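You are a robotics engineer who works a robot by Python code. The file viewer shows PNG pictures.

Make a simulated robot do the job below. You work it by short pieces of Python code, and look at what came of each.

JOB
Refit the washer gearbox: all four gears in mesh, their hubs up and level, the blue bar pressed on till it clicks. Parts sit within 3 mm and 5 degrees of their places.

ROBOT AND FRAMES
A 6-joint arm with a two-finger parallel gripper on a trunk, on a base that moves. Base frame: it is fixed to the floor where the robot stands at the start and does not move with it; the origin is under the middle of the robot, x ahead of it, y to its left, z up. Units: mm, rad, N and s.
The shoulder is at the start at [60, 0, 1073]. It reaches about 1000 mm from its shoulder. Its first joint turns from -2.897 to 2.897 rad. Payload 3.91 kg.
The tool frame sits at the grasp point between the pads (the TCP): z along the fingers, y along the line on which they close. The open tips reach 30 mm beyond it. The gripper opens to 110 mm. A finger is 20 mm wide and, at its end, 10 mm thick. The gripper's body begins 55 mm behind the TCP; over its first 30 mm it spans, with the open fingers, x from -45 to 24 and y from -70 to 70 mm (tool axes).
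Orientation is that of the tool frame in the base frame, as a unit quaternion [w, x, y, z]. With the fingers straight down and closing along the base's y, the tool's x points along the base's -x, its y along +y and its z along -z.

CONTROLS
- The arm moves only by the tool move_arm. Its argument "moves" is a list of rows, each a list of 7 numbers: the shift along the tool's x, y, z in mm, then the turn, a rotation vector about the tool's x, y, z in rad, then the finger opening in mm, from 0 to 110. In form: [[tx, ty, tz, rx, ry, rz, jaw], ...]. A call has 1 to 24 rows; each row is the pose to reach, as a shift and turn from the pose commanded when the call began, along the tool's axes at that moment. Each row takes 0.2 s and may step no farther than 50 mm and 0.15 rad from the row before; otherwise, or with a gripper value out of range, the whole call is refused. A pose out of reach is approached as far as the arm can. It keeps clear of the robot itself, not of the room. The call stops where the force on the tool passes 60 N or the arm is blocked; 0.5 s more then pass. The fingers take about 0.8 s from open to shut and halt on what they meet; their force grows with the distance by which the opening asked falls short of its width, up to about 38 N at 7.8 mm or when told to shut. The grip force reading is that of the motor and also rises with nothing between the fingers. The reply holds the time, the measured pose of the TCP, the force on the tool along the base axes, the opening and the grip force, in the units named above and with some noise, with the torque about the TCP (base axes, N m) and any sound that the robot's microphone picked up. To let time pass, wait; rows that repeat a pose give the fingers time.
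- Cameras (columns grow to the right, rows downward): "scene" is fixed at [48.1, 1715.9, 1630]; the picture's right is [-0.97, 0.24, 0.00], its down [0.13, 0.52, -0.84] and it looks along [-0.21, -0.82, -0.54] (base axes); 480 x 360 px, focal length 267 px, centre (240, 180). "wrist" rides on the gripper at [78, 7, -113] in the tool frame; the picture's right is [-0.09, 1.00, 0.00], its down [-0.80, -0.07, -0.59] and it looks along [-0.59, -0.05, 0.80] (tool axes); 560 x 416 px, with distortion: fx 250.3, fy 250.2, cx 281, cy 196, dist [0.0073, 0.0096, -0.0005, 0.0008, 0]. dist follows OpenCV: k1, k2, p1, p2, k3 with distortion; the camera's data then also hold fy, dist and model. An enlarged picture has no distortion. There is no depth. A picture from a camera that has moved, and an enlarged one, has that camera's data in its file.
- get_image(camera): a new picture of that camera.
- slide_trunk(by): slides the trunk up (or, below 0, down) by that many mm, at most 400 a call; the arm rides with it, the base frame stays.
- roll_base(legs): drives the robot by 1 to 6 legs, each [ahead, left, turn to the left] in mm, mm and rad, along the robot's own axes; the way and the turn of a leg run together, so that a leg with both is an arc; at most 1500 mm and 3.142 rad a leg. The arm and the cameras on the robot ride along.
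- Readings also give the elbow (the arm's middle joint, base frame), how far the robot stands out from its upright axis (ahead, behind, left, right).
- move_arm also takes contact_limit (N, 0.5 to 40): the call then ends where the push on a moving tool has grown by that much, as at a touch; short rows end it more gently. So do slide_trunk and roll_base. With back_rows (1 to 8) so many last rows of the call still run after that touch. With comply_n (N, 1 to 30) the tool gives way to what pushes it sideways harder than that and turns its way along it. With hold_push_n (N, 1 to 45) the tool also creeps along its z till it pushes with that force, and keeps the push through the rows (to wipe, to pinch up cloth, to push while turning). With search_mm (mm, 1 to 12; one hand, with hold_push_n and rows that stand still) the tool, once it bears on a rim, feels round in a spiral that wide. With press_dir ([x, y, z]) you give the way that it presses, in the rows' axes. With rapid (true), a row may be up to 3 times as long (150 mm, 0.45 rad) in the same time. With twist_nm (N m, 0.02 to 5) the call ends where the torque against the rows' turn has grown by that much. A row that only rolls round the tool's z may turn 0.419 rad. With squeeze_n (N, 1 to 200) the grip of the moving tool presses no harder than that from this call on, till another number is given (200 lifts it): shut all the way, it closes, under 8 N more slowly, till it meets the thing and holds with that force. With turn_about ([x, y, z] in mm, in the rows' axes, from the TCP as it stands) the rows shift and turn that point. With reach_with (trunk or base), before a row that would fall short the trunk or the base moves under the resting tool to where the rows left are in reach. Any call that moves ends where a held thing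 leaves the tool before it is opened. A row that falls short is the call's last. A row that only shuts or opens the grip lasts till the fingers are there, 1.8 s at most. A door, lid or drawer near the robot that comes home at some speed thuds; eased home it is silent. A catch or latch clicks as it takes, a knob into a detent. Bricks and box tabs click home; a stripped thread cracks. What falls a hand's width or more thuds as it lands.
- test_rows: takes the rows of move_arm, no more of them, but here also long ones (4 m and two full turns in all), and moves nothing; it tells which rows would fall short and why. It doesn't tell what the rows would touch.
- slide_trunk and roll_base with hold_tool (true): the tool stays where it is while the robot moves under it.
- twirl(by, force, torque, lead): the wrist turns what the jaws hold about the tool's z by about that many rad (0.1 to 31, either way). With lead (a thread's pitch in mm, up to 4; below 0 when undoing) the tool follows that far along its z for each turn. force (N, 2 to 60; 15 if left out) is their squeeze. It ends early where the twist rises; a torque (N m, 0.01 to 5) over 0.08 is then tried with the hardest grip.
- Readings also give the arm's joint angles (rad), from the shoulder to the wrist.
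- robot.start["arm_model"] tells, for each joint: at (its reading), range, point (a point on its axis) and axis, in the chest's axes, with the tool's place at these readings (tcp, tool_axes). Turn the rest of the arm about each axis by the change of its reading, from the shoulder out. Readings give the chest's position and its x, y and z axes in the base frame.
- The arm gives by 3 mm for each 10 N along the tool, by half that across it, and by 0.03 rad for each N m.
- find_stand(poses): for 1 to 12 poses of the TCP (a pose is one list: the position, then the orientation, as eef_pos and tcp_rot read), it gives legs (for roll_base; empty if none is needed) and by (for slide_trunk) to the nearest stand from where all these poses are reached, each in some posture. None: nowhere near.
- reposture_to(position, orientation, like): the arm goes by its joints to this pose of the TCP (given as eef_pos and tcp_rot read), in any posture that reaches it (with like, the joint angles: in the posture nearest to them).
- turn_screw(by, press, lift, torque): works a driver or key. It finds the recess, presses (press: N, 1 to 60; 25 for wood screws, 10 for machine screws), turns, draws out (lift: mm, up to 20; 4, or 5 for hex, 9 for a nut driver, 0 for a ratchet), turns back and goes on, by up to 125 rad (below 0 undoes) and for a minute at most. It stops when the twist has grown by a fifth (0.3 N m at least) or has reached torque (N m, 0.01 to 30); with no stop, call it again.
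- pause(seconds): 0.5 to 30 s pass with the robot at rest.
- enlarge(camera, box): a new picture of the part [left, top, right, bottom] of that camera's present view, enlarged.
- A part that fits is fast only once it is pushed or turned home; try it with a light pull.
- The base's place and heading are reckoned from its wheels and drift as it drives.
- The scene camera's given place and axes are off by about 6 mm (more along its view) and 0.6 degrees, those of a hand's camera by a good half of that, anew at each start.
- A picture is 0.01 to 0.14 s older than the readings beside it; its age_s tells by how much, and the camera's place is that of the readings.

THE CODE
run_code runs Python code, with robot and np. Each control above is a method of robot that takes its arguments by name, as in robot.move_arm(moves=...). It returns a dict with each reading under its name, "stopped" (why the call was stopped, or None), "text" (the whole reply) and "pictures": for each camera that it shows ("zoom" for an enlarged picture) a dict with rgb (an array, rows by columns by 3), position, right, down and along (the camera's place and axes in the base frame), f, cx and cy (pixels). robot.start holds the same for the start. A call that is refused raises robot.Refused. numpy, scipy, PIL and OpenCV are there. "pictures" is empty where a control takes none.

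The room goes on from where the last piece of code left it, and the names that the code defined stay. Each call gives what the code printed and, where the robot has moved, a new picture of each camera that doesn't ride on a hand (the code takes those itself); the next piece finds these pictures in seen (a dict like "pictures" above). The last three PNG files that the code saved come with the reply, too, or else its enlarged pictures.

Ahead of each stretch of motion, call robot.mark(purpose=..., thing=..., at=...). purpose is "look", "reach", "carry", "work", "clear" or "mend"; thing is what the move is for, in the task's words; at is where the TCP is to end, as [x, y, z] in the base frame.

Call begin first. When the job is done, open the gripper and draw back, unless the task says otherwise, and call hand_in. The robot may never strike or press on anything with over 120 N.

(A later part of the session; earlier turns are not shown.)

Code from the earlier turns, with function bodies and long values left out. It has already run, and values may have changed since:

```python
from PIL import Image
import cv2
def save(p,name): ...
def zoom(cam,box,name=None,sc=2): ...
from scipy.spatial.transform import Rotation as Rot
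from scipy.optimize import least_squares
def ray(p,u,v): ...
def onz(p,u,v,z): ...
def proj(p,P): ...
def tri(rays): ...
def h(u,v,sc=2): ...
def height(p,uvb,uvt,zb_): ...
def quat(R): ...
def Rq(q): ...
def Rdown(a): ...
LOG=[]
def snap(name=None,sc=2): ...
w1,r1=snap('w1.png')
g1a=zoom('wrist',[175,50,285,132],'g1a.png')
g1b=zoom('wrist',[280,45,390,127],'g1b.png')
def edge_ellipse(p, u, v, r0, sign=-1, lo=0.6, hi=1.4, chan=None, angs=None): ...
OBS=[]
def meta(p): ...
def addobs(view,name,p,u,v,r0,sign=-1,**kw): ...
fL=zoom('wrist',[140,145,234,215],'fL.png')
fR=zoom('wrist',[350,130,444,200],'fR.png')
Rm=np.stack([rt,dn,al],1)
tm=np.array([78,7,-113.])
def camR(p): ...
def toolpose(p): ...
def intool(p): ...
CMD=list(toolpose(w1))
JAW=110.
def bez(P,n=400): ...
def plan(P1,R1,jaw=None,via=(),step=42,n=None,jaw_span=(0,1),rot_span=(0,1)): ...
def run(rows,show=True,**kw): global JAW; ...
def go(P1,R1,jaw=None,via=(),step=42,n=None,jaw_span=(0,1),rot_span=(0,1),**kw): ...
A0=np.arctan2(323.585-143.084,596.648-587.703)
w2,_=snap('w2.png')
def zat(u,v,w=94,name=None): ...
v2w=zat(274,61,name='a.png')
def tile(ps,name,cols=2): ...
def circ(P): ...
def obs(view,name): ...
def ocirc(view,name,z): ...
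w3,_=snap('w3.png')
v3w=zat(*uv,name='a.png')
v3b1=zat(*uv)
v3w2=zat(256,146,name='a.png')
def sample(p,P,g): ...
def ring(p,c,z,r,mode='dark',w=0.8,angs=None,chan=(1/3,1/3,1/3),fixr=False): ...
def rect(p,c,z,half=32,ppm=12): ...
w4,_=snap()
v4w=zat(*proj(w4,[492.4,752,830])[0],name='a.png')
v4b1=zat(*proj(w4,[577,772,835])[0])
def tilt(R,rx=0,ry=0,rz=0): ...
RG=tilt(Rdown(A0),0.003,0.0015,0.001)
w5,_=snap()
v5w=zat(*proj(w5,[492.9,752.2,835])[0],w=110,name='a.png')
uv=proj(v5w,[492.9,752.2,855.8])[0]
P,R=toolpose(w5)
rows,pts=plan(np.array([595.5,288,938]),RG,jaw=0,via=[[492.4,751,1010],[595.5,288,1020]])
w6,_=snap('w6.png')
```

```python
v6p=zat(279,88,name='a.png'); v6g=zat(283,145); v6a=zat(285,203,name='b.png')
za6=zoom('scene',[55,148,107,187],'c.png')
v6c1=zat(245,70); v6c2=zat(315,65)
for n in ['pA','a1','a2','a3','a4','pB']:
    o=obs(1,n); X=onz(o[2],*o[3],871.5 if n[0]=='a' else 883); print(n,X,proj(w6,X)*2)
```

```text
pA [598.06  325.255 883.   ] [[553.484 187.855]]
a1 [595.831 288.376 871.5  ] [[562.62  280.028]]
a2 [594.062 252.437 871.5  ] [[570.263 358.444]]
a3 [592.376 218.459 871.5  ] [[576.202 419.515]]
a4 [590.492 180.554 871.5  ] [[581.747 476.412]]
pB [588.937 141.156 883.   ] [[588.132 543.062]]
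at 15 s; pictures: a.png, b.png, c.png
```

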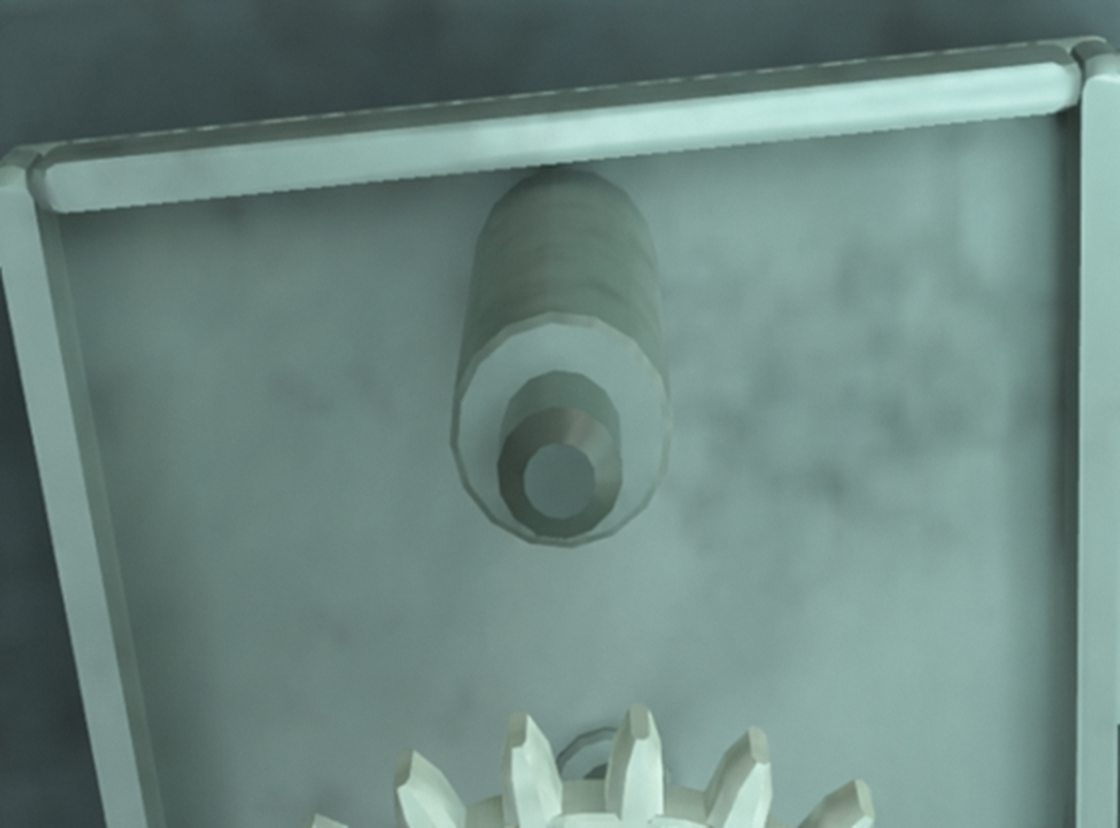

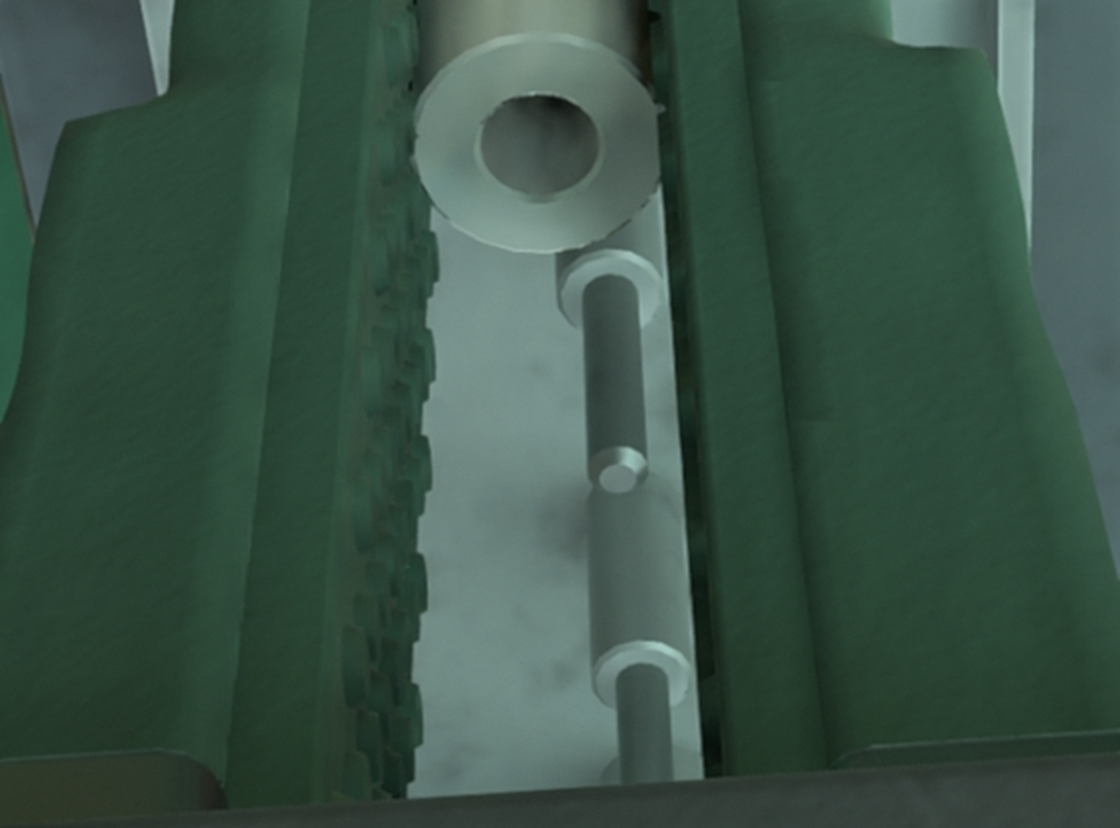

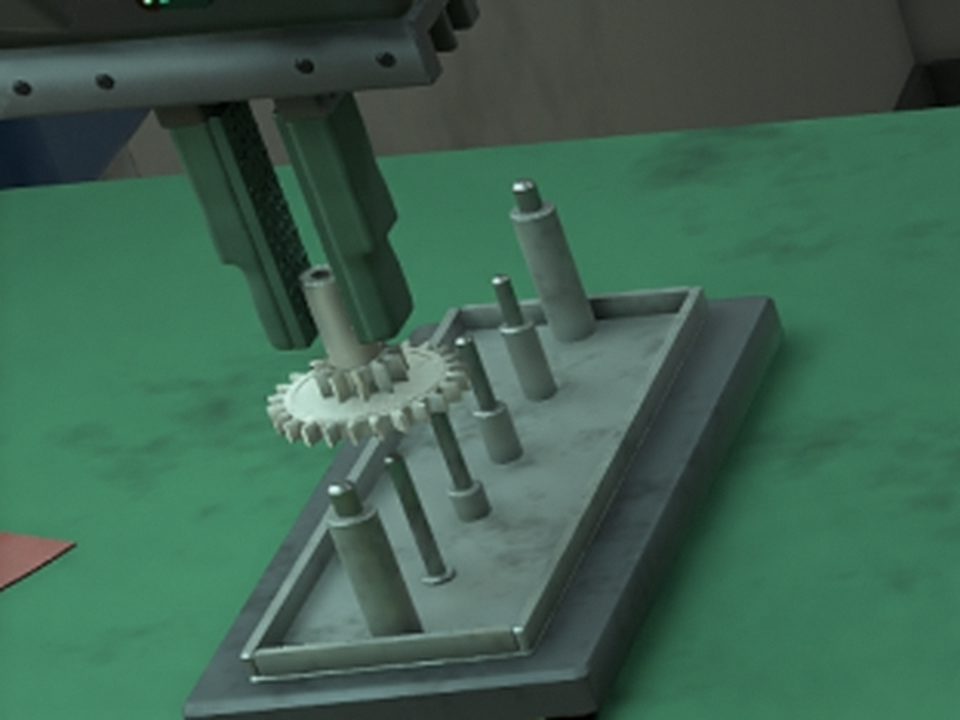

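```python
addobs(6,'pA',v6p,559,481,37,lo=0.75,hi=1.25); addobs(6,'a3',v6a,616,478,16,lo=0.7,hi=1.3,angs=np.radians(np.r_[-20:250:5]))
addobs(3,'barA',v3b1,295*2,203*2,64,sign=1,chan=[0,0,1],lo=0.8,hi=1.25)
uv=proj(v4b1,tri([ray(o[2],*o[3]) for o in OBS if o[1]=='barA'])[0])[0]; addobs(4,'barA',v4b1,*(uv*2),70,sign=1,chan=[0,0,1],lo=0.7,hi=1.35)
def addpt(view,name,p,u,v):
    OBS[:]=[o for o in OBS if not(o[0]==view and o[1]==name)]; OBS.append((view,name,meta(p),np.array(h(u,v)),None))
addpt(1,'j1',g1b,978,6); addpt(6,'j1',v6p,36,185); addpt(1,'j2',g1b,874,679); addpt(6,'j2',v6p,1082,84)
VIEW={1:(meta(w1),[603.2,233.1,1024.6]),2:(meta(w2),[520.9,729.5,984.1]),3:(meta(w3),[516.4,765.6,905.3]),4:(meta(w4),[490.2,754.1,891.1]),6:(meta(w6),[595.4,289.9,939.0])}
FING=[(meta(fL),h(636,152),1,-1,110),(meta(fL),h(737,452),-1,-1,110),(meta(fR),h(288,150),1,1,110),(meta(fR),h(241,478),-1,1,110),(meta(v3w),h(187,591),1,-1,33.6),(meta(v3w),h(859,532),1,1,33.6),(meta(v4w),h(237,505),1,-1,30.9),(meta(v4w),h(854,453),1,1,30.9),(meta(v5w),h(429,319),1,-1,11.7),(meta(v5w),h(646,299),1,1,11.7)]
def nrm(p,uv): return np.array([(uv[0]-p['cx'])/p['f'],(uv[1]-p['cy'])/p['f']])
def BA(sd108=0.4,verbose=True):
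    gb=['pA','a1','a2','a3','a4','pB']
    O=[o for o in OBS if o[0] in VIEW]
    names=[n for n in sorted({o[1] for o in O}) if n in gb or sum(o[1]==n for o in O)>1]
    O=[o for o in O if o[1] in names]; vs=sorted(VIEW)
    X0=[]
    for n in names:
        oo=[o for o in O if o[1]==n]
        X0.append(onz(oo[0][2],*oo[0][3],872 if n[0]=='a' else 883) if n in gb else tri([ray(o[2],*o[3]) for o in oo])[0])
    x0=np.r_[np.zeros(6),10,0.6,np.zeros(6*len(vs)),np.ravel(X0)]
    TP={v:toolpose(VIEW[v][0]) for v in vs}
    def unpack(x):
        t=tm+x[:3]; R=Rot.from_rotvec(x[3:6]/1000).as_matrix()@Rm
        V={v:(TP[v][0]+x[8+6*i:11+6*i],Rot.from_rotvec(x[11+6*i:14+6*i]/1000).as_matrix()@TP[v][1]) for i,v in enumerate(vs)}
        L=dict(zip(names,x[8+6*len(vs):].reshape(-1,3))); return t,R,V,L
    def f(x):
        t,R,V,L=unpack(x); res=[]
        for o in O:
            P,Rt=V[o[0]]; c=R.T@(Rt.T@(L[o[1]]-P)-t); res+=list((c[:2]/c[2]-nrm(o[2],o[3]))/(0.0004 if o[4] is not None else 0.0012))
        for p,uv,sx,sy,w in FING:
            c=R.T@(np.array([sx*x[6],sy*(w/2+x[7]),30])-t); res+=list((c[:2]/c[2]-nrm(p,uv))/0.0012)
        res+=list(x[:3]/3)+list(x[3:6]/6)+[(x[6]-10)/1,(x[7]-0.5)/1]
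        for i,v in enumerate(vs):
            res+=list(x[8+6*i:11+6*i]/0.55)+list(x[11+6*i:14+6*i]/1.5)+list((V[v][0]-VIEW[v][1])/0.55)
        res+=[(L[a][2]-L['a1'][2])/0.03 for a in('a2','a3','a4')]+[(L['pA'][2]-L['pB'][2])/0.03]
        d=(L['pA']-L['pB'])[:2]; d/=np.linalg.norm(d)
        res+=[((L[a]-L['pB'])[:2]@[d[1],-d[0]])/0.04 for a in gb[1:5]]+[(np.linalg.norm(L['a1']-L['a4'])-108)/sd108]
        for a,b in SAME:
            if a in L and b in L: res+=list((L[a]-L[b])[:2]/0.3)
        return np.array(res)
    s=least_squares(f,x0,loss='soft_l1',f_scale=2); t,R,V,L=unpack(s.x)
    if verbose:
        print('cost',s.cost,'mount',s.x[:8]); print('obs res',np.round(s.fun[:2*len(O)],1)); print('finger res',np.round(s.fun[2*len(O):2*len(O)+2*len(FING)],1))
        for i,v in enumerate(vs): print('view',v,V[v][0],s.x[8+6*i:14+6*i])
        for n in names: print(n,L[n])
        print([round(float(np.linalg.norm((L[a]-L[b])[:2])),2) for a,b in zip(gb[:-1],gb[1:])])
    return t,R,V,L
SAME=[]
_=BA(5); TM,RM,V,L=BA()
```

```text
6 pA [565.943 477.542] (38.4, 44.2) 0.32
6 a3 [617.962 478.067] (14.4, 19.0) 0.1
3 barA [589.915 404.067] (55.1, 70.3) 0.21
4 barA [600.4   391.868] (60.1, 84.3) 0.15
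cost 7.992788746901155 mount [ 0.471 -1.317  1.593 -1.139  1.47   1.058  9.662  0.796]
obs res [-0.  -0.3  0.  -0.  -0.1 -0.   0.   0.1  0.   0.3  0.1  0.1 -0.3  0.   0.1 -0.1  0.3 -0.  -0.4  0.1  0.5 -0.1 -0.1  0.   0.   0.   0.1 -0.1  0.1  0.  -0.
  0.1 -0.1 -0. ]
finger res [-0.1  0.2 -0.3  0.5 -0.5  0.4  0.2 -0.4  0.2 -0.5 -0.   0.4  0.  -0.1  0.5 -0.   0.1 -0.6 -0.2  0. ]
view 1 [ 603.521  232.914 1025.274] [-0.129  0.209 -0.428  0.45  -0.275 -1.479]
view 2 [520.724 729.658 983.961] [-0.202  0.076  0.276  0.258  0.317 -0.364]
view 3 [516.285 765.565 905.268] [ 0.517 -0.096 -0.143 -0.031 -0.061  0.509]
view 4 [490.849 754.164 890.8  ] [-0.621 -0.167  0.35  -0.041 -0.038 -0.069]
view 6 [595.583 289.919 939.392] [-0.381 -0.042 -0.628  0.143 -0.097  1.373]
a1 [596.199 288.397 864.985]
a2 [594.274 251.857 864.984]
a3 [592.446 217.317 864.985]
a4 [590.422 178.823 864.985]
barA [579.645 771.478 828.703]
j1 [563.471 336.984 828.954]
j2 [633.451 333.27  829.634]
pA [598.155 325.398 878.164]
pB [588.342 139.383 878.165]
red [503.664 682.079 844.461]
[37.05, 36.59, 34.59, 38.55, 39.49]
cost 10.918473068422177 mount [ 0.877 -1.58   2.047 -2.66  -2.165  0.583  9.659  0.755]
obs res [-0.  -0.4  0.3  0.  -0.   0.   0.   0.1 -0.3  0.3  0.2 -0.  -0.4  0.1  0.2 -0.1  0.4 -0.  -0.3  0.1  0.4 -0.  -0.2  0.  -0.   0.1 -0.1  0.1 -0.1 -0.   0.
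 -0.1  0.   0. ]
finger res [-0.4  0.2 -0.6  0.6 -0.4  0.3  0.2 -0.6  0.3 -0.5 -0.1  0.4  0.1 -0.1  0.5 -0.1  0.3 -0.7 -0.3 -0. ]
view 1 [ 603.579  233.191 1025.033] [-0.07   0.486 -0.669  1.028 -0.531 -1.24 ]
view 2 [520.714 729.765 983.993] [-0.212  0.184  0.308  0.504  0.283 -0.51 ]
view 3 [516.33  765.532 905.224] [ 0.562 -0.13  -0.186 -0.052 -0.037  0.726]
view 4 [490.805 754.091 890.814] [-0.666 -0.239  0.364 -0.105 -0.027 -0.156]
view 6 [595.522 289.654 939.623] [-0.441 -0.307 -0.397 -0.155  0.026  1.052]
a1 [596.237 288.49  866.943]
a2 [594.336 252.285 866.943]
a3 [592.53  218.061 866.943]
a4 [590.531 179.957 866.944]
barA [579.868 771.01  828.05 ]
j1 [563.92  336.661 831.354]
j2 [633.11  333.026 832.466]
pA [598.18  325.306 879.768]
pB [588.47  140.771 879.769]
red [503.78  681.656 844.372]
[36.87, 36.25, 34.27, 38.16, 39.24]
at 15 s; pictures: none, as the robot has not moved
```

```python
TM,RM,V,L=BA(3,False)
def ctool(p):
    q=dict(p); q.update(position=TM,right=RM[:,0],down=RM[:,1],along=RM[:,2]); return q
def cworld(p,pose=None):
    P,R=toolpose(p) if pose is None else pose
    q=dict(p); M=R@RM; q.update(position=P+R@TM,right=M[:,0],down=M[:,1],along=M[:,2]); return q
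# ring radius / height from the board views
for z in (816,817,818):
    print(z,ring(cworld(v2w,V[2]),[518,766.5],z,20.5),ring(cworld(v3w2,V[3]),[491.3,752],z,20.5,angs=np.arange(-70,200,3)),ring(cworld(v4w,V[4]),[491.3,752],z,20.5))
o=obs(2,'white'); o4=obs(4,'white2')
for z in (852,853,854): print(z,onz(cworld(o[2],V[2]),*o[3],z),onz(cworld(o4[2],V[4]),*o4[3],z),ring(cworld(v4w,V[4]),[491.2,752],z,6.5,mode='down',w=.5))
for z in (48,49,50): print('held',z,ring(ctool(v6g),[-0.5,0],z,20.5,w=1.0,angs=np.arange(-100,100,2)),ring(ctool(v5w),[-0.5,0],z,20.5,w=1.0,angs=np.arange(-100,100,2)))
for z in (12,13,14): print('hub',z,onz(ctool(v6a),*h(540,148),z),onz(ctool(v5w),*h(553,610),z))
for n,p,uv in [('pB',g1a,(162,492)),('a4',g1a,(577,424)),('a3',g1a,(935,388)),('a2',g1b,(184,406)),('a1',g1b,(499,375)),('pA',g1b,(937,462))]:
    print(n,tri([ray(cworld(p,V[1]),*h(*uv)),(L[n],np.array([0,0,1.]))]))
for n,p,uv in [('a3',v6a,(610,295)),('a4',v6a,(641,681)),('pA',v6p,(561,433))]:
    print(n,tri([ray(cworld(p,V[6]),*h(*uv)),(L[n],np.array([0,0,1.]))]))
print('a1 in tool',V[6][1].T@(L['a1']-V[6][0]), L['a1'],V[6])
```

```text
816 (array([518.036, 766.8  ]), 21.206, 0.33) (array([491.578, 752.035]), 20.548, 0.77) (array([491.1  , 751.924]), 20.638, 0.57)
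817 (array([518.056, 766.909]), 21.158, 0.29) (array([491.744, 752.495]), 20.445, 0.78) (array([491.151, 752.352]), 20.528, 0.57)
818 (array([518.089, 767.051]), 21.083, 0.29) (array([491.917, 752.951]), 20.346, 0.77) (array([491.201, 752.791]), 20.414, 0.57)
852 [517.696 767.221 852.   ] [490.984 751.44  852.   ] (array([491.007, 751.168]), 6.369, 0.81)
853 [517.749 767.387 853.   ] [491.046 751.983 853.   ] (array([491.051, 751.698]), 6.312, 0.91)
854 [517.801 767.554 854.   ] [491.109 752.526 854.   ] (array([491.109, 752.244]), 6.267, 0.9)
held 48 (array([-0.528,  0.161]), 20.511, 0.56) (array([-0.319,  0.   ]), 20.296, 0.73)
held 49 (array([-1.027,  0.124]), 20.642, 0.56) (array([-0.814, -0.035]), 20.424, 0.74)
held 50 (array([-1.522,  0.091]), 20.77, 0.55) (array([-1.302, -0.072]), 20.546, 0.76)
hub 12 [-0.781 -0.063 12.   ] [-0.75  -0.067 12.   ]
hub 13 [-1.423 -0.11  13.   ] [-1.392 -0.114 13.   ]
hub 14 [-2.066 -0.156 14.   ] [-2.034 -0.16  14.   ]
pB (array([588.404, 139.47 , 868.168]), [np.float64(0.06777632390550144), np.float64(0.06777632390551881)])
a4 (array([590.461, 178.901, 848.208]), [np.float64(0.050837442659439215), np.float64(0.0508374426595944)])
a3 (array([592.446, 217.333, 839.723]), [np.float64(0.011502883521301554), np.float64(0.011502883521301435)])
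a2 (array([594.265, 251.933, 831.554]), [np.float64(0.06164427056266699), np.float64(0.06164427056264472)])
a1 (array([596.153, 288.468, 823.796]), [np.float64(0.08213052969374435), np.float64(0.08213052969367149)])
pA (array([598.214, 325.347, 868.677]), [np.float64(0.07520846377661453), np.float64(0.07520846377671403)])
a3 (array([592.429, 217.346, 839.587]), [np.float64(0.020106302719060304), np.float64(0.020106302719278102)])
a4 (array([590.414, 178.864, 847.726]), [np.float64(0.01241866490018953), np.float64(0.012418664900223305)])
pA (array([597.998, 325.423, 868.314]), [np.float64(0.16112658109769923), np.float64(0.16112658109758127)])
a1 in tool [-1.671  0.83  74.339] [596.2   288.401 865.055] (array([595.58, 289.91, 939.4 ]), array([[ 0.051,  0.999, -0.002],
       [ 0.999, -0.051,  0.003],
       [ 0.003, -0.002, -1.   ]]))
at 15 s; pictures: none, as the robot has not moved
```

```python
def rel(d,rv=(0,0,0),jaw=None,n=None,**kw):
    return go(CMD[0]+CMD[1]@np.array(d,float),CMD[1]@Rot.from_rotvec(rv).as_matrix(),jaw=jaw,n=n,**kw)
r=rel([-1.0,0.65,17],n=3)
w7,_=snap()
def locate(w,r,pts):
    # tool pose from readings + landmark rays: pts=[(pic,uv,X)]
    P0,R0=toolpose(w); Pm=(P0+np.array(r['eef_pos']))/2
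    def f(x):
        pose=(Pm+x[:3],Rot.from_rotvec(x[3:]/1000).as_matrix()@R0); res=list(x[:3]/0.42)+list(x[3:]/1.5)
        for p,uv,X in pts: res+=list((proj(cworld(meta(p),pose),X)[0]-uv)/p['f']/0.0005)
        return res
    s=least_squares(f,np.zeros(6)); x=s.x; print('locate',x,np.round(s.fun[6:],1))
    return Pm+x[:3],Rot.from_rotvec(x[3:]/1000).as_matrix()@R0
v7p=zat(*proj(cworld(w7),L['pA'])[0],name='a.png'); v7a=zat(285,203,name='b.png'); v7g=zat(283,145)
print(proj(cworld(v7p),L['pA'])*2,proj(cworld(v7a),[L['a2'],L['a3']])*2)
```

```text
t 15.5 stopped None | eef [594.4, 288.6, 921.3] cam-tcp [596.023 288.847 922.516] cmd [596.075 287.021 920.996] | rot err [ 0.618 -1.91  -0.639] | F [-0.5, 0.0, 0.1] M [0.01, -0.01, 0.03] jaw 11.7 37.8
   > joints allow a turn about the tool's z of: [1.396, -4.363]
[[562.628 414.294]] [[580.641 233.897]
 [613.959 608.675]]
at 16 s; pictures: scene, a.png, b.png
```

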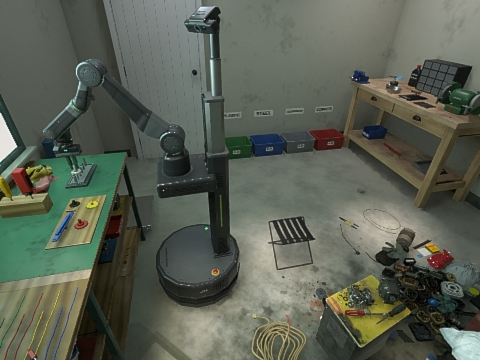

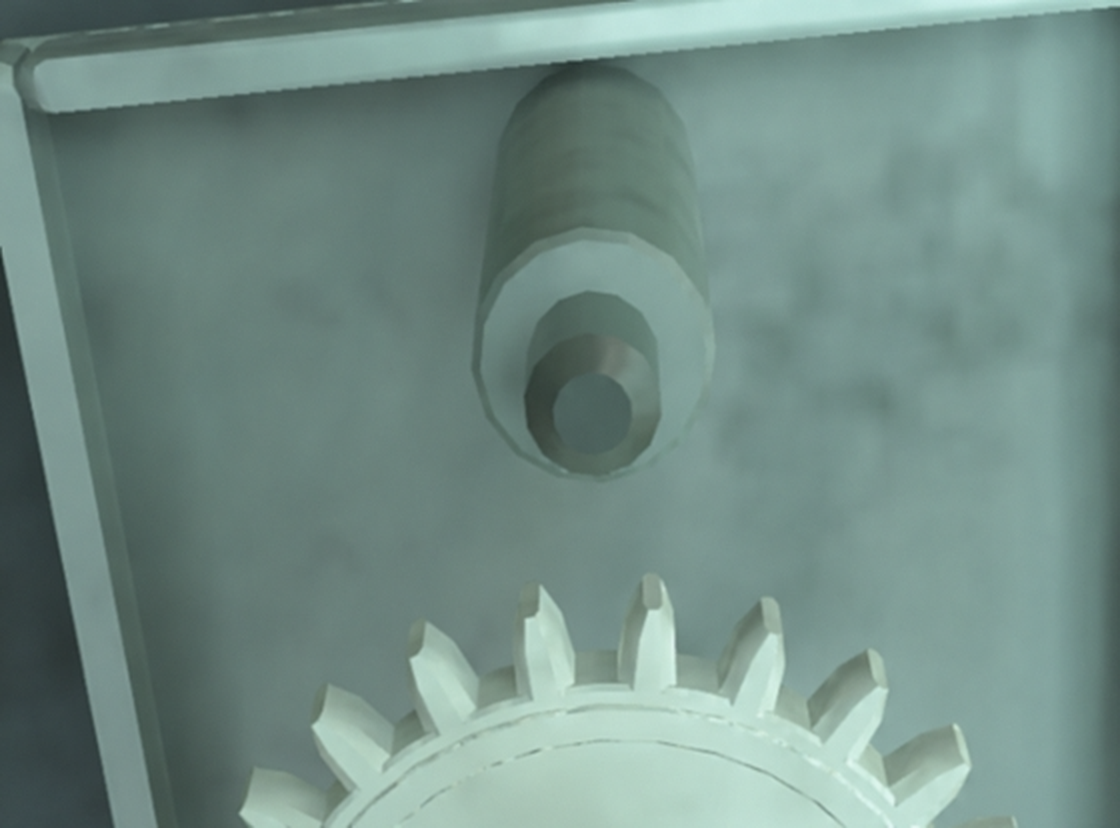

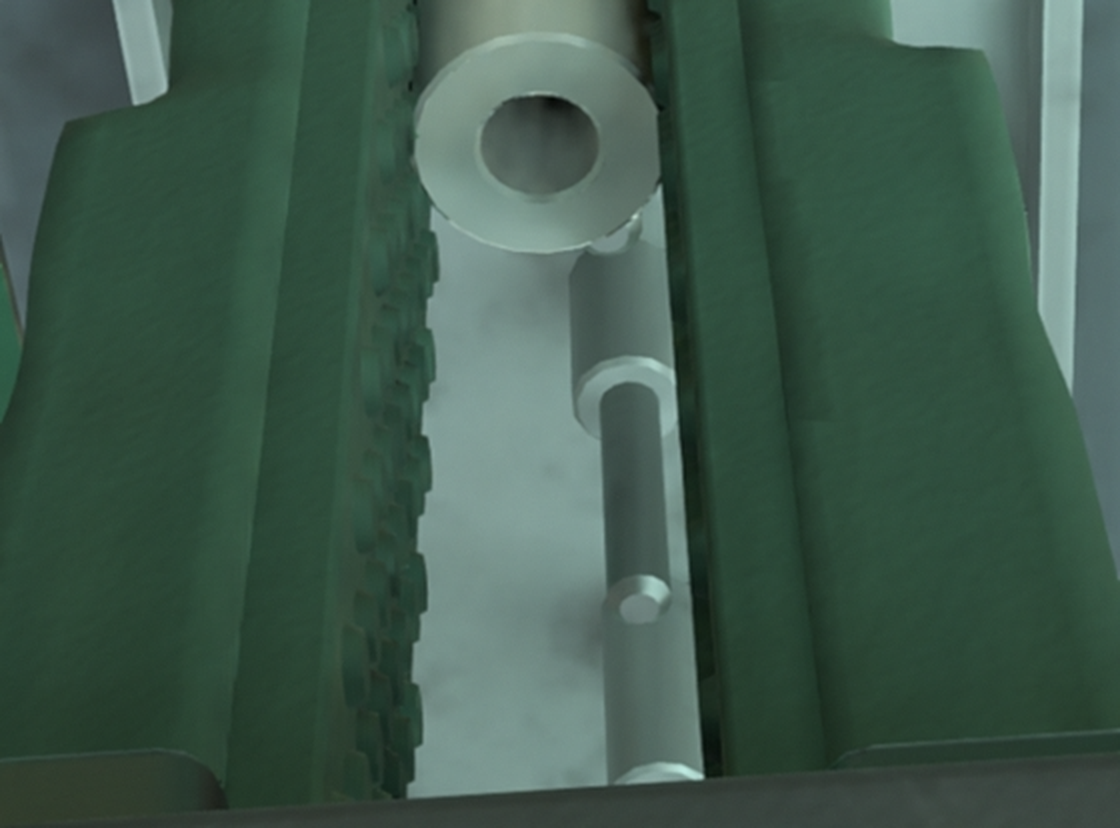

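```python
addpt(6,'pA',v6p,559.5,481.5); addpt(7,'pA',v7p,592,414); addpt(7,'a3',v7a,637,608); addpt(7,'j1',v7p,20,80)
# give hand-read tip centres the weight of fitted ones
OBS[:]=[(o[0],o[1],o[2],o[3],(o[4] if o[4] is not None or o[1][0]=='j' else 0)) for o in OBS]
VIEW[7]=(meta(w7),r['eef_pos'])
TM,RM,V,L=BA(3)
for v in (6,7): print('a1 in tool',V[v][1].T@(L['a1']-V[v][0]))
for z in (47.5,48.5): print('held',z,ring(ctool(v7g),[-0.5,0],z,20.5,w=1.0,angs=np.arange(-100,100,2)))
print(onz(ctool(v7a),*h(540,148),11.8))
```

```text
cost 11.339317660133457 mount [ 0.625 -1.04   1.678  0.414  0.392  1.677  9.667  0.798]
obs res [-0.  -0.   0.  -0.   0.  -0.  -0.  -0.  -0.   0.1 -0.   0.1 -0.3  0.   0.2 -0.1  0.3 -0.   0.2 -0.2 -0.1  0.  -0.   0.   0.2 -0.3 -0.1 -0.1 -0.2  0.4 -0.3
 -0.1  0.1  0.2 -0.2 -0.2 -0.1  0.2  0.4  0.2]
finger res [ 0.   0.1 -0.1  0.4 -0.4  0.5  0.3 -0.3  0.2 -0.5 -0.1  0.4 -0.1 -0.1  0.5 -0.   0.  -0.6 -0.2  0. ]
view 1 [ 603.507  232.904 1025.218] [-0.142  0.199 -0.484  0.168 -0.156 -0.355]
view 2 [520.776 729.7   983.965] [-0.15   0.118  0.28   0.356  0.196 -0.361]
view 3 [516.256 765.551 905.265] [ 0.488 -0.11  -0.145 -0.046 -0.029  0.499]
view 4 [490.812 754.136 890.799] [-0.658 -0.195  0.348 -0.067 -0.013 -0.099]
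view 6 [595.974 289.909 939.334] [ 0.011 -0.052 -0.686  0.401 -0.133  0.463]
view 7 [594.599 288.744 922.032] [-1.424 -0.103 -0.484 -0.506  0.091 -0.165]
a1 [596.29  288.167 864.685]
a2 [594.406 251.613 864.685]
a3 [592.623 217.051 864.685]
a4 [590.634 178.493 864.685]
barA [579.549 771.382 828.604]
j1 [563.591 336.894 828.019]
j2 [633.817 333.091 828.932]
pA [598.2   325.167 877.92 ]
pB [588.597 139.005 877.92 ]
red [503.543 682.067 844.594]
[37.05, 36.6, 34.61, 38.61, 39.54]
a1 in tool [-1.939  0.538 74.643]
a1 in tool [-0.672  1.708 57.346]
held 47.5 (array([-0.301,  0.165]), 20.453, 0.48)
held 48.5 (array([-0.797,  0.128]), 20.581, 0.48)
[-0.636 -0.016 11.8  ]
at 16 s; pictures: none, as the robot has not moved
```

```python
def slide(dx,dy,depth,lim=6,first=0.6,rz=0.,**kw):
    zs=list(np.arange(first,depth-1,4.5))+[depth]
    P0=CMD[0].copy(); off=CMD[0]-(np.array(LOG[-1][0]['eef_pos'])+toolpose(LOG[-1][1])[0])/2
    r=run([[dx,dy,float(z),0,0,rz,JAW] for z in zs],contact_limit=lim,**kw)
    if r['stopped']:
        CMD[0][2]=(r['eef_pos'][2]+toolpose(LOG[-1][1])[0][2])/2+off[2]
    return r
r=slide(0,1.55,46.5)
w8,_=snap('w8.png'); v8a=zat(285,185,name='a.png'); z8=zoom('scene',[55,152,107,191],'c.png')
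```

```text
t 18.5 stopped stopped in row 11: the force on the tool changed by as much as was asked; the commanded pose now lies on the row's line, as far along as the tool got | eef [594.8, 288.7, 878.3] cam-tcp [595.838 288.41  879.864] cmd [597.554 287.085 874.494] | rot err [-2.585 -1.83  -2.909] | F [1.0, 0.3, 0.0] M [-0.03, -0.05, 0.01] jaw 11.7 37.4
   > joints allow a turn about the tool's z of: [1.396, -4.363]
   > stopped in row 11: the force on the tool changed by as much as was asked; the commanded pose now lies on the row's line, as far along as the tool got
at 18 s; pictures: scene, w8.png, a.png, c.png
```

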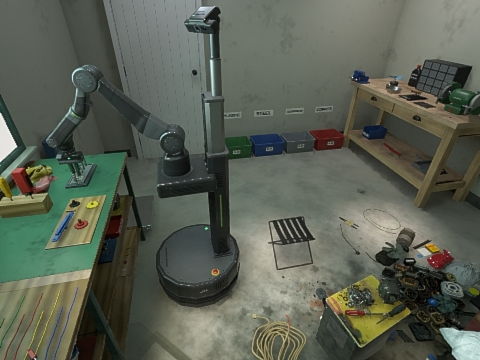

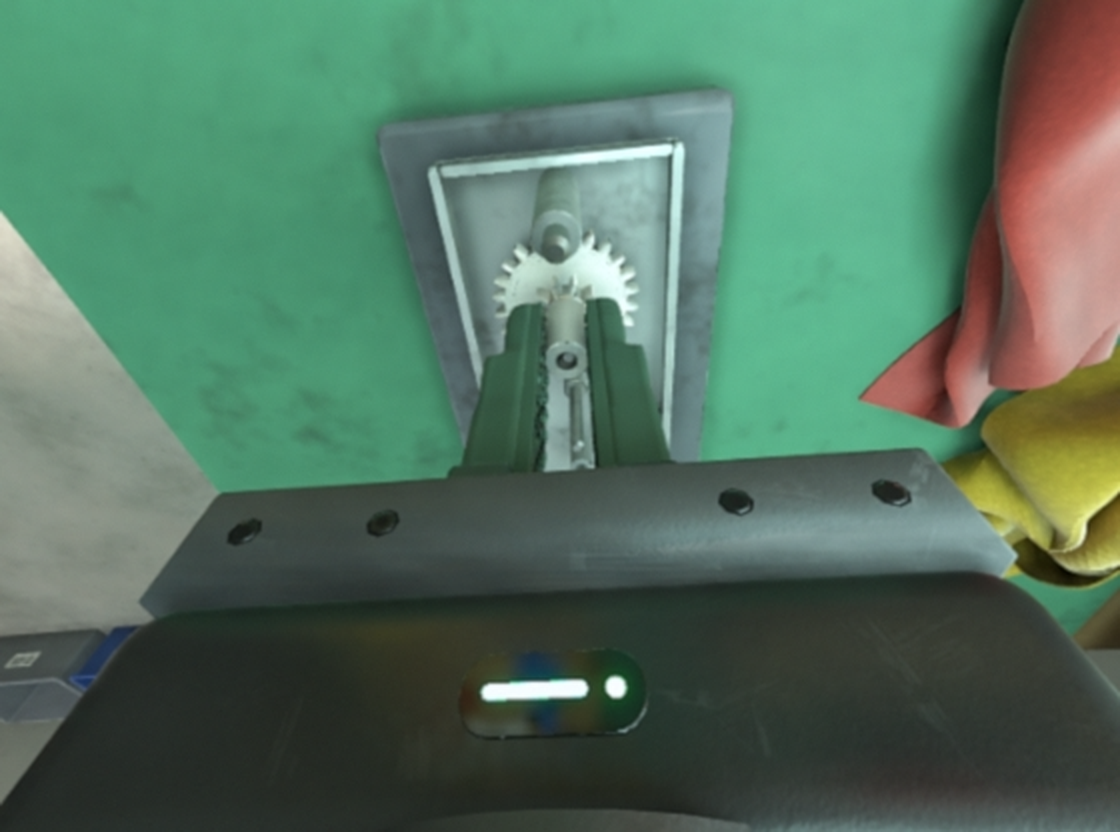

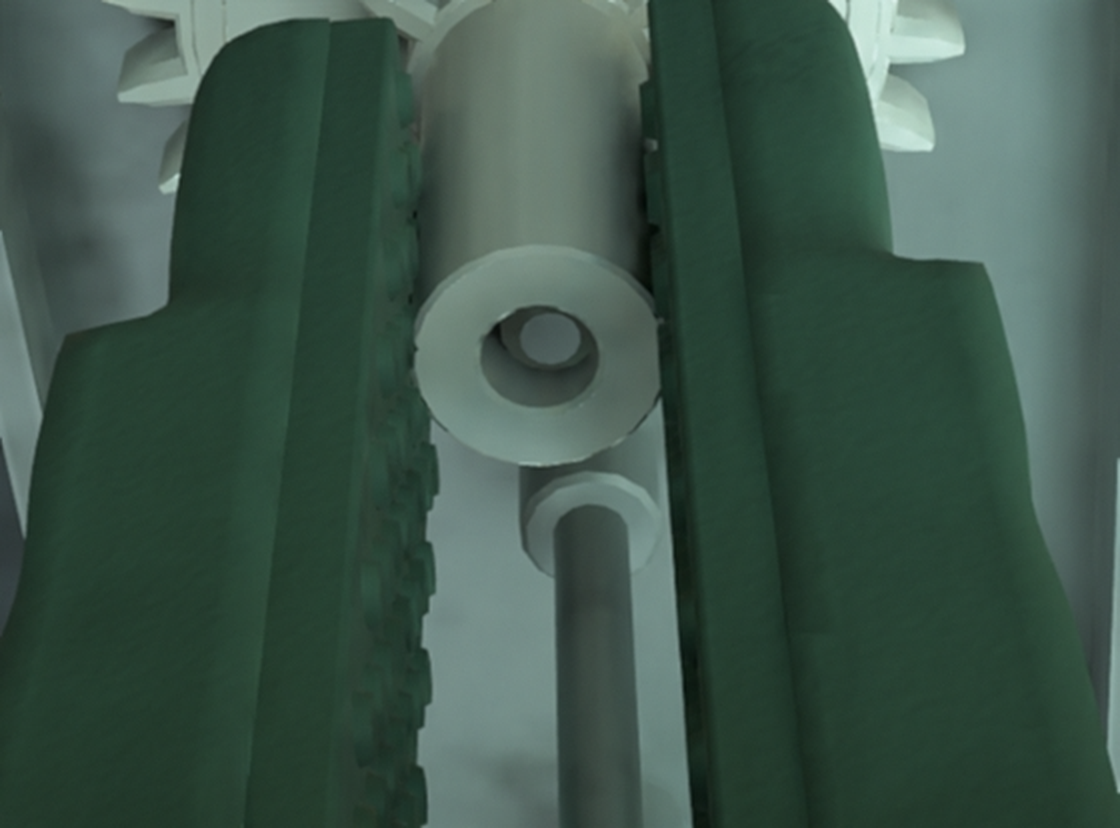

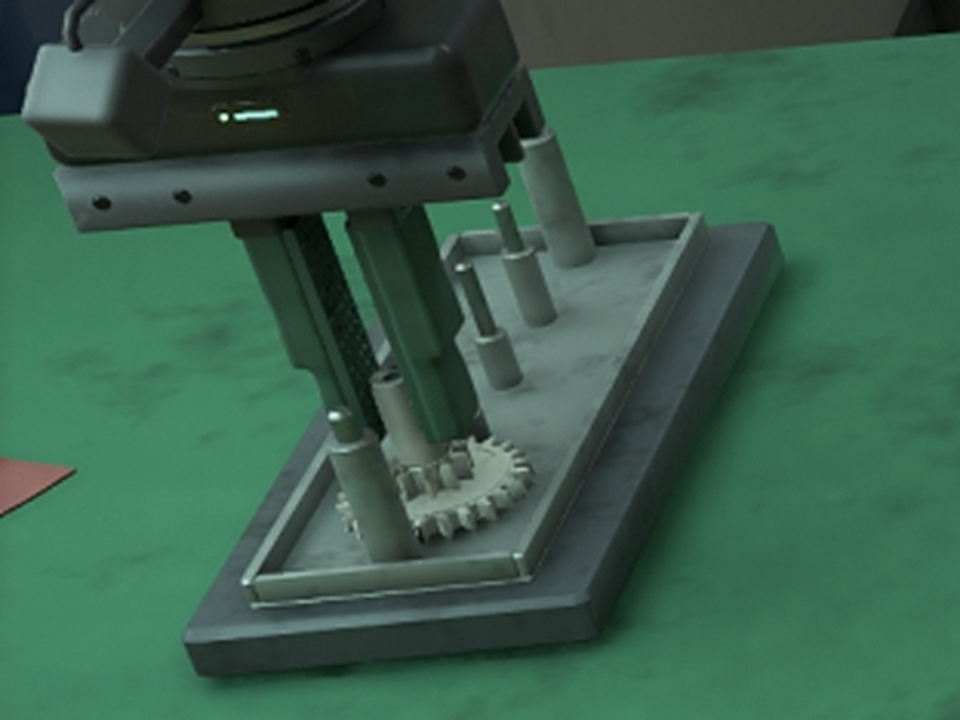

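```python
v8p=zat(279,115); addpt(8,'a1',v8a,549,338); r8=r
print(CMD[0])
robot.mark(purpose='clear',thing='white gear',at=[596,288,910])
r=run([[0,0,0,0,0,0,30]])
w9,_=snap(); v9g=zat(283,152,w=100,name='b.png'); r9=r; v9a=zat(285,203); v9p=zat(279,115)
robot.mark(purpose='reach',thing='red gear',at=[504,682,860])
rows,pts=plan(np.array([504.5,681.5,884]),RG,jaw=30,via=[[597.5,287,990],[504.5,681.5,980]]); print(pts[:4],pts[-4:])
r=run(rows)
w10,_=snap('w.png'); r10=r
v10=zat(*proj(cworld(w10),[503.6,682,826])[0],name='a.png')
```

```text
[597.554 287.085 878.17 ]
t 19.2 stopped None | eef [594.7, 288.5, 878.5] cam-tcp [595.616 288.267 880.137] cmd [597.554 287.085 878.17 ] | rot err [-2.081 -0.77  -2.933] | F [0.1, 0.0, 0.6] M [-0.01, 0.05, 0.0] jaw 29.8 0.1
   > mean force: [0.34, -0.11, 0.0]
   > joints allow a turn about the tool's z of: [1.396, -4.363]
[[597.394 287.741 885.952]
 [595.137 297.254 907.015]
 [588.039 327.294 930.535]
 [579.302 364.31  944.761]] [[514.957 637.145 932.533]
 [507.429 669.075 911.653]
 [504.709 680.615 891.75 ]
 [504.5   681.5   884.   ]]
t 23.0 stopped None | eef [504.3, 684.0, 884.1] cam-tcp [504.437 683.564 883.237] cmd [504.5 681.5 884. ] | rot err [-2.124 -1.038 -3.049] | F [1.0, 0.5, 0.6] M [0.02, -0.02, 0.03] jaw 29.8 0.1
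   > joints allow a turn about the tool's z of: [0.698, -5.236]
at 23 s; pictures: scene, b.png, w.png, a.png
```

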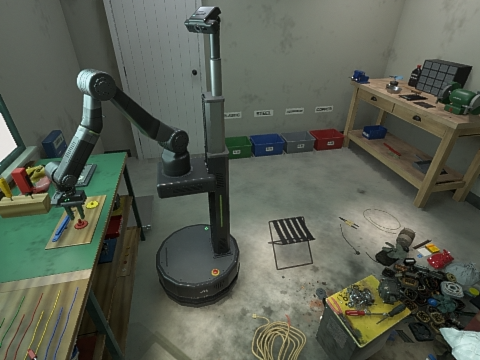

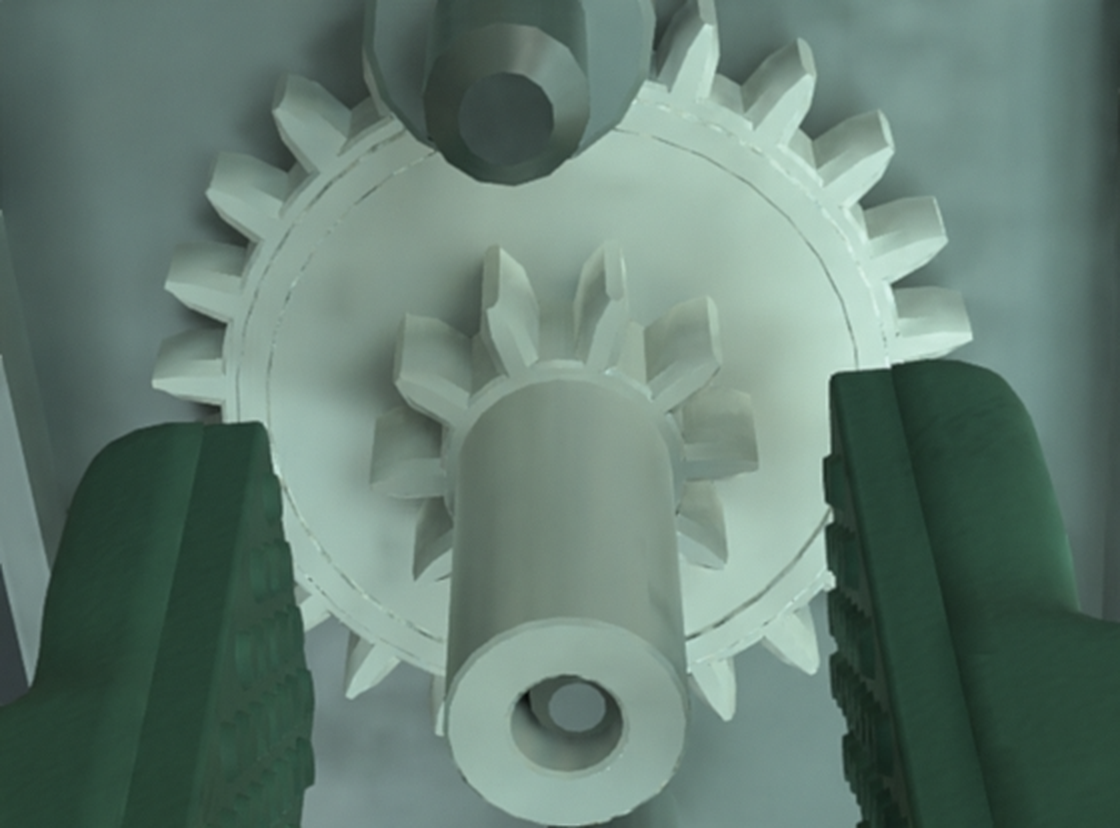

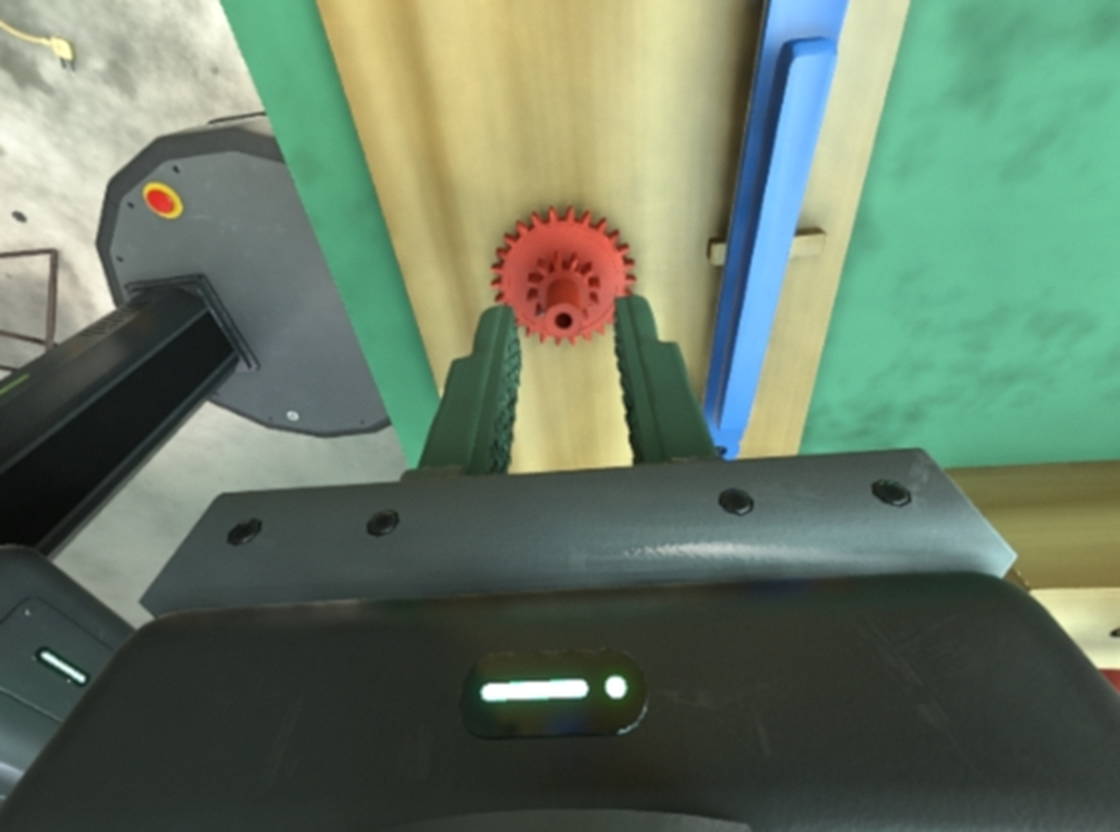

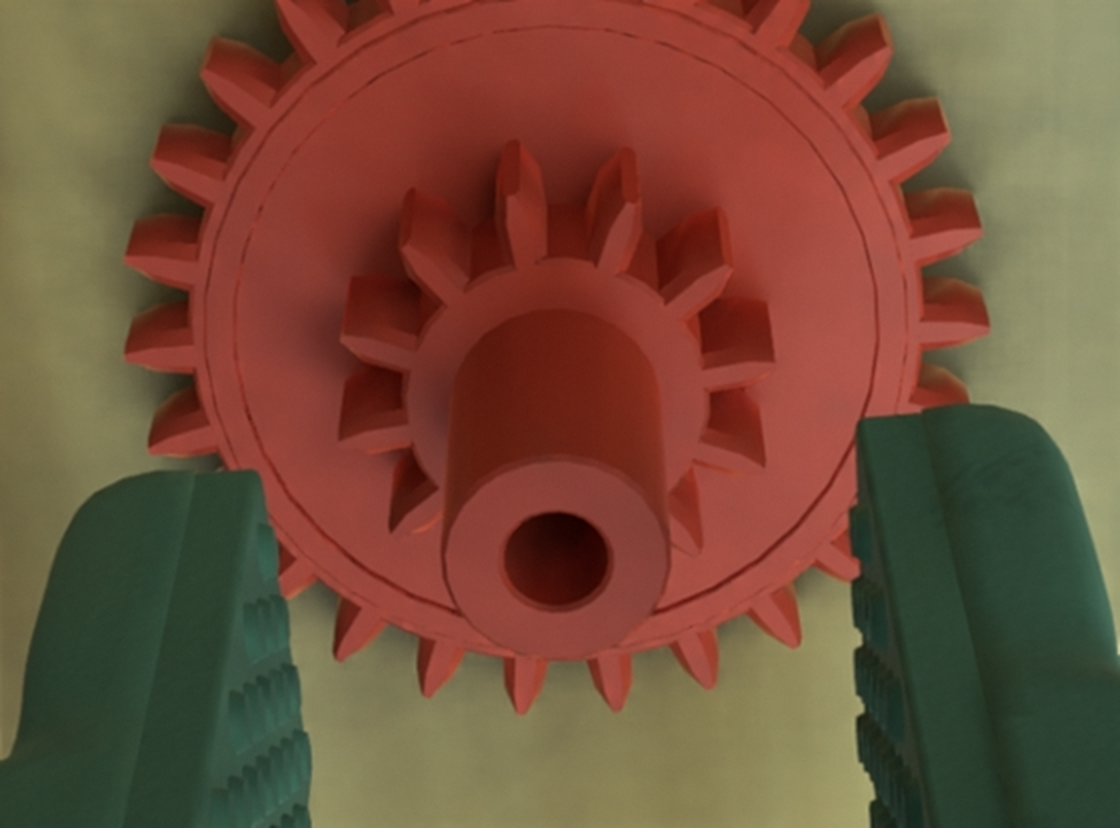

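```python
def gear_in_tool(p,hub_uv,rr,dh,zg,angs=None):
    # depth from the ring's radius, and from ring and hub being coaxial
    out=[]
    for z in (zg-1,zg,zg+1):
        H=onz(ctool(p),*h(*hub_uv),z-dh); c,r_,q=ring(ctool(p),H[:2],z,rr,w=0.7,angs=angs); out.append((z,H,c,r_)); print(z,'hub',H,'ring',c,r_,q)
    return out
_=gear_in_tool(v10,(557,561),22.5,28.5,883.6-817)
print('pinion top',tri([ray(ctool(v10),*h(558,398)),(np.r_[_[1][2],0],np.array([0,0,1.]))]))
v10b1=zat(400,45); v10b2=zat(382,125); v10b3=zat(362,205)
```

```text
65.60000000000002 hub [-1.002 -0.928 37.1  ] ring [-0.854 -0.964] 22.465 0.65
66.60000000000002 hub [-1.538 -0.975 38.1  ] ring [-1.301 -1.003] 22.59 0.66
67.60000000000002 hub [-2.075 -1.021 39.1  ] ring [-1.752 -1.043] 22.719 0.63
pinion top (array([-1.307, -0.929, 58.889]), [np.float64(0.07382343552194903), np.float64(0.07382343552194943)])
at 23 s; pictures: 097_zoom.png, 098_zoom.png, 099_zoom.png
```

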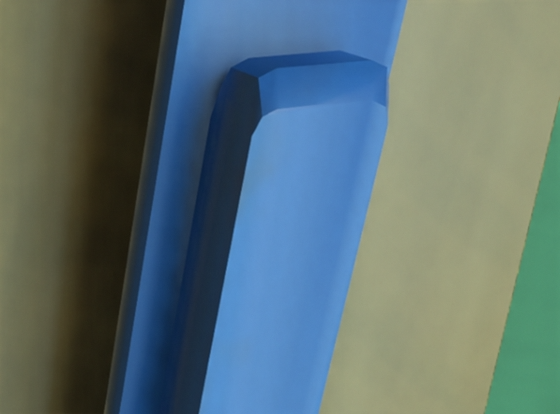

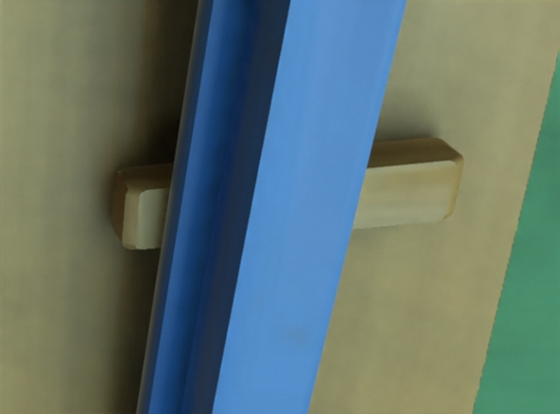

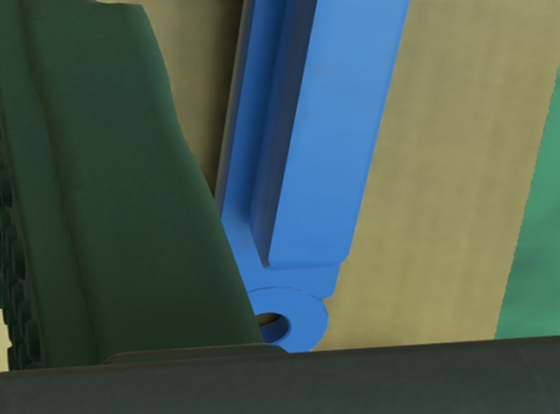

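```python
def grasp(d,jaw1=24,rv=(0,0,0)):
    rows,_=plan(CMD[0]+CMD[1]@np.array(d,float),CMD[1]@Rot.from_rotvec(rv).as_matrix(),jaw=jaw1,n=3); rows.append(rows[-1][:6]+[0]); return run(rows)
r=grasp([-1.0,-0.9,23.5]); r11=r
w11,_=snap(); v11=zat(283,150,w=112,name='a.png')
def overlay(p,c,z,N,ph,r0,r1,half=32,ppm=12):
    im=rect(p,c,z,half,ppm).copy()
    if N:
        for k in range(N):
            a=ph+2*np.pi*k/N
            q=[(int(round(((half+r*np.cos(a))*ppm-.5)*16)),int(round(((half-r*np.sin(a))*ppm-.5)*16))) for r in (r0,r1)]
            cv2.line(im,q[0],q[1],(0,0,255),1,cv2.LINE_AA,4)
    return im
addpt(9,'pA',v9g,506,119); addpt(9,'a1',v9g,577,707)
OBS[:]=[(o[0],o[1],o[2],o[3],(o[4] if o[4] is not None or o[1][0]=='j' else 0)) for o in OBS]
VIEW[9]=(meta(w9),r9['eef_pos']); VIEW[10]=(meta(w10),r10['eef_pos']); addobs(10,'red',v10,557,561,52,sign=1,chan=[1,0,0])
TM,RM,V,L=BA(3)
print(ring(cworld(v9g,V[9]),L['a1'][:2],830,20.5))
Image.fromarray(overlay(cworld(v9g,V[9]),L['a1'][:2],837.5,0,0,0,0,16,24)).save('b.png')
```

```text
t 24.7 stopped None | eef [502.8, 682.2, 860.4] cam-tcp [501.835 682.666 861.441] cmd [503.517 680.615 860.499] | rot err [-5.536  2.437 -1.872] | F [0.1, -1.1, -0.4] M [0.0, 0.02, 0.02] jaw 11.5 37.8
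   > joints allow a turn about the tool's z of: [0.698, -5.236]
10 red [556.411 561.569] (50.4, 52.9) 0.29
cost 15.865358481233123 mount [ 0.81  -0.975  1.772  0.674 -0.899  1.96   9.674  0.8  ]
obs res [-0.  -0.1  0.   0.   0.1 -0.   0.   0.  -0.1  0.1  0.   0.  -0.4  0.1  0.2 -0.1  0.2 -0.   0.2 -0.2 -0.1  0.  -0.   0.1  0.2 -0.3 -0.1 -0.1 -0.1  0.3 -0.2
 -0.1  0.   0.2 -0.2 -0.1 -0.1  0.2  0.4  0.2 -0.  -0.   0.1 -0.1  0.1 -0. ]
finger res [-0.   0.2 -0.1  0.5 -0.4  0.4  0.3 -0.4  0.1 -0.4 -0.1  0.4 -0.1 -0.1  0.4 -0.  -0.  -0.6 -0.3  0. ]
view 1 [ 603.414  232.995 1025.202] [-0.235  0.29  -0.5    0.411  0.032 -0.353]
view 2 [520.723 729.716 984.032] [-0.203  0.135  0.347  0.375  0.287 -0.433]
view 3 [516.173 765.523 905.264] [ 0.405 -0.138 -0.146 -0.072  0.04   0.414]
view 4 [490.706 754.078 890.786] [-0.764 -0.253  0.336 -0.122  0.065 -0.156]
view 6 [595.864 289.794 939.403] [-0.099 -0.167 -0.616  0.262 -0.085  0.456]
view 7 [594.484 288.606 922.137] [-1.539 -0.241 -0.379 -0.649  0.134 -0.158]
view 9 [595.481 288.551 879.106] [-0.135  0.283 -1.03   0.02  -0.069  0.057]
view 10 [504.565 683.855 883.605] [ 0.128  0.291  0.368  0.041 -0.113  0.005]
a1 [596.185 288.15  865.284]
a2 [594.298 251.688 865.284]
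a3 [592.508 217.21  865.283]
a4 [590.512 178.734 865.284]
barA [579.505 771.2   828.394]
j1 [563.601 336.768 828.723]
j2 [633.616 332.965 829.707]
pA [598.109 325.115 878.386]
pB [588.466 139.302 878.386]
red [503.397 681.857 844.555]
[37.02, 36.51, 34.52, 38.53, 39.49]
(array([595.985, 287.576]), 20.937, 0.28)
at 25 s; pictures: scene, a.png, b.png
```

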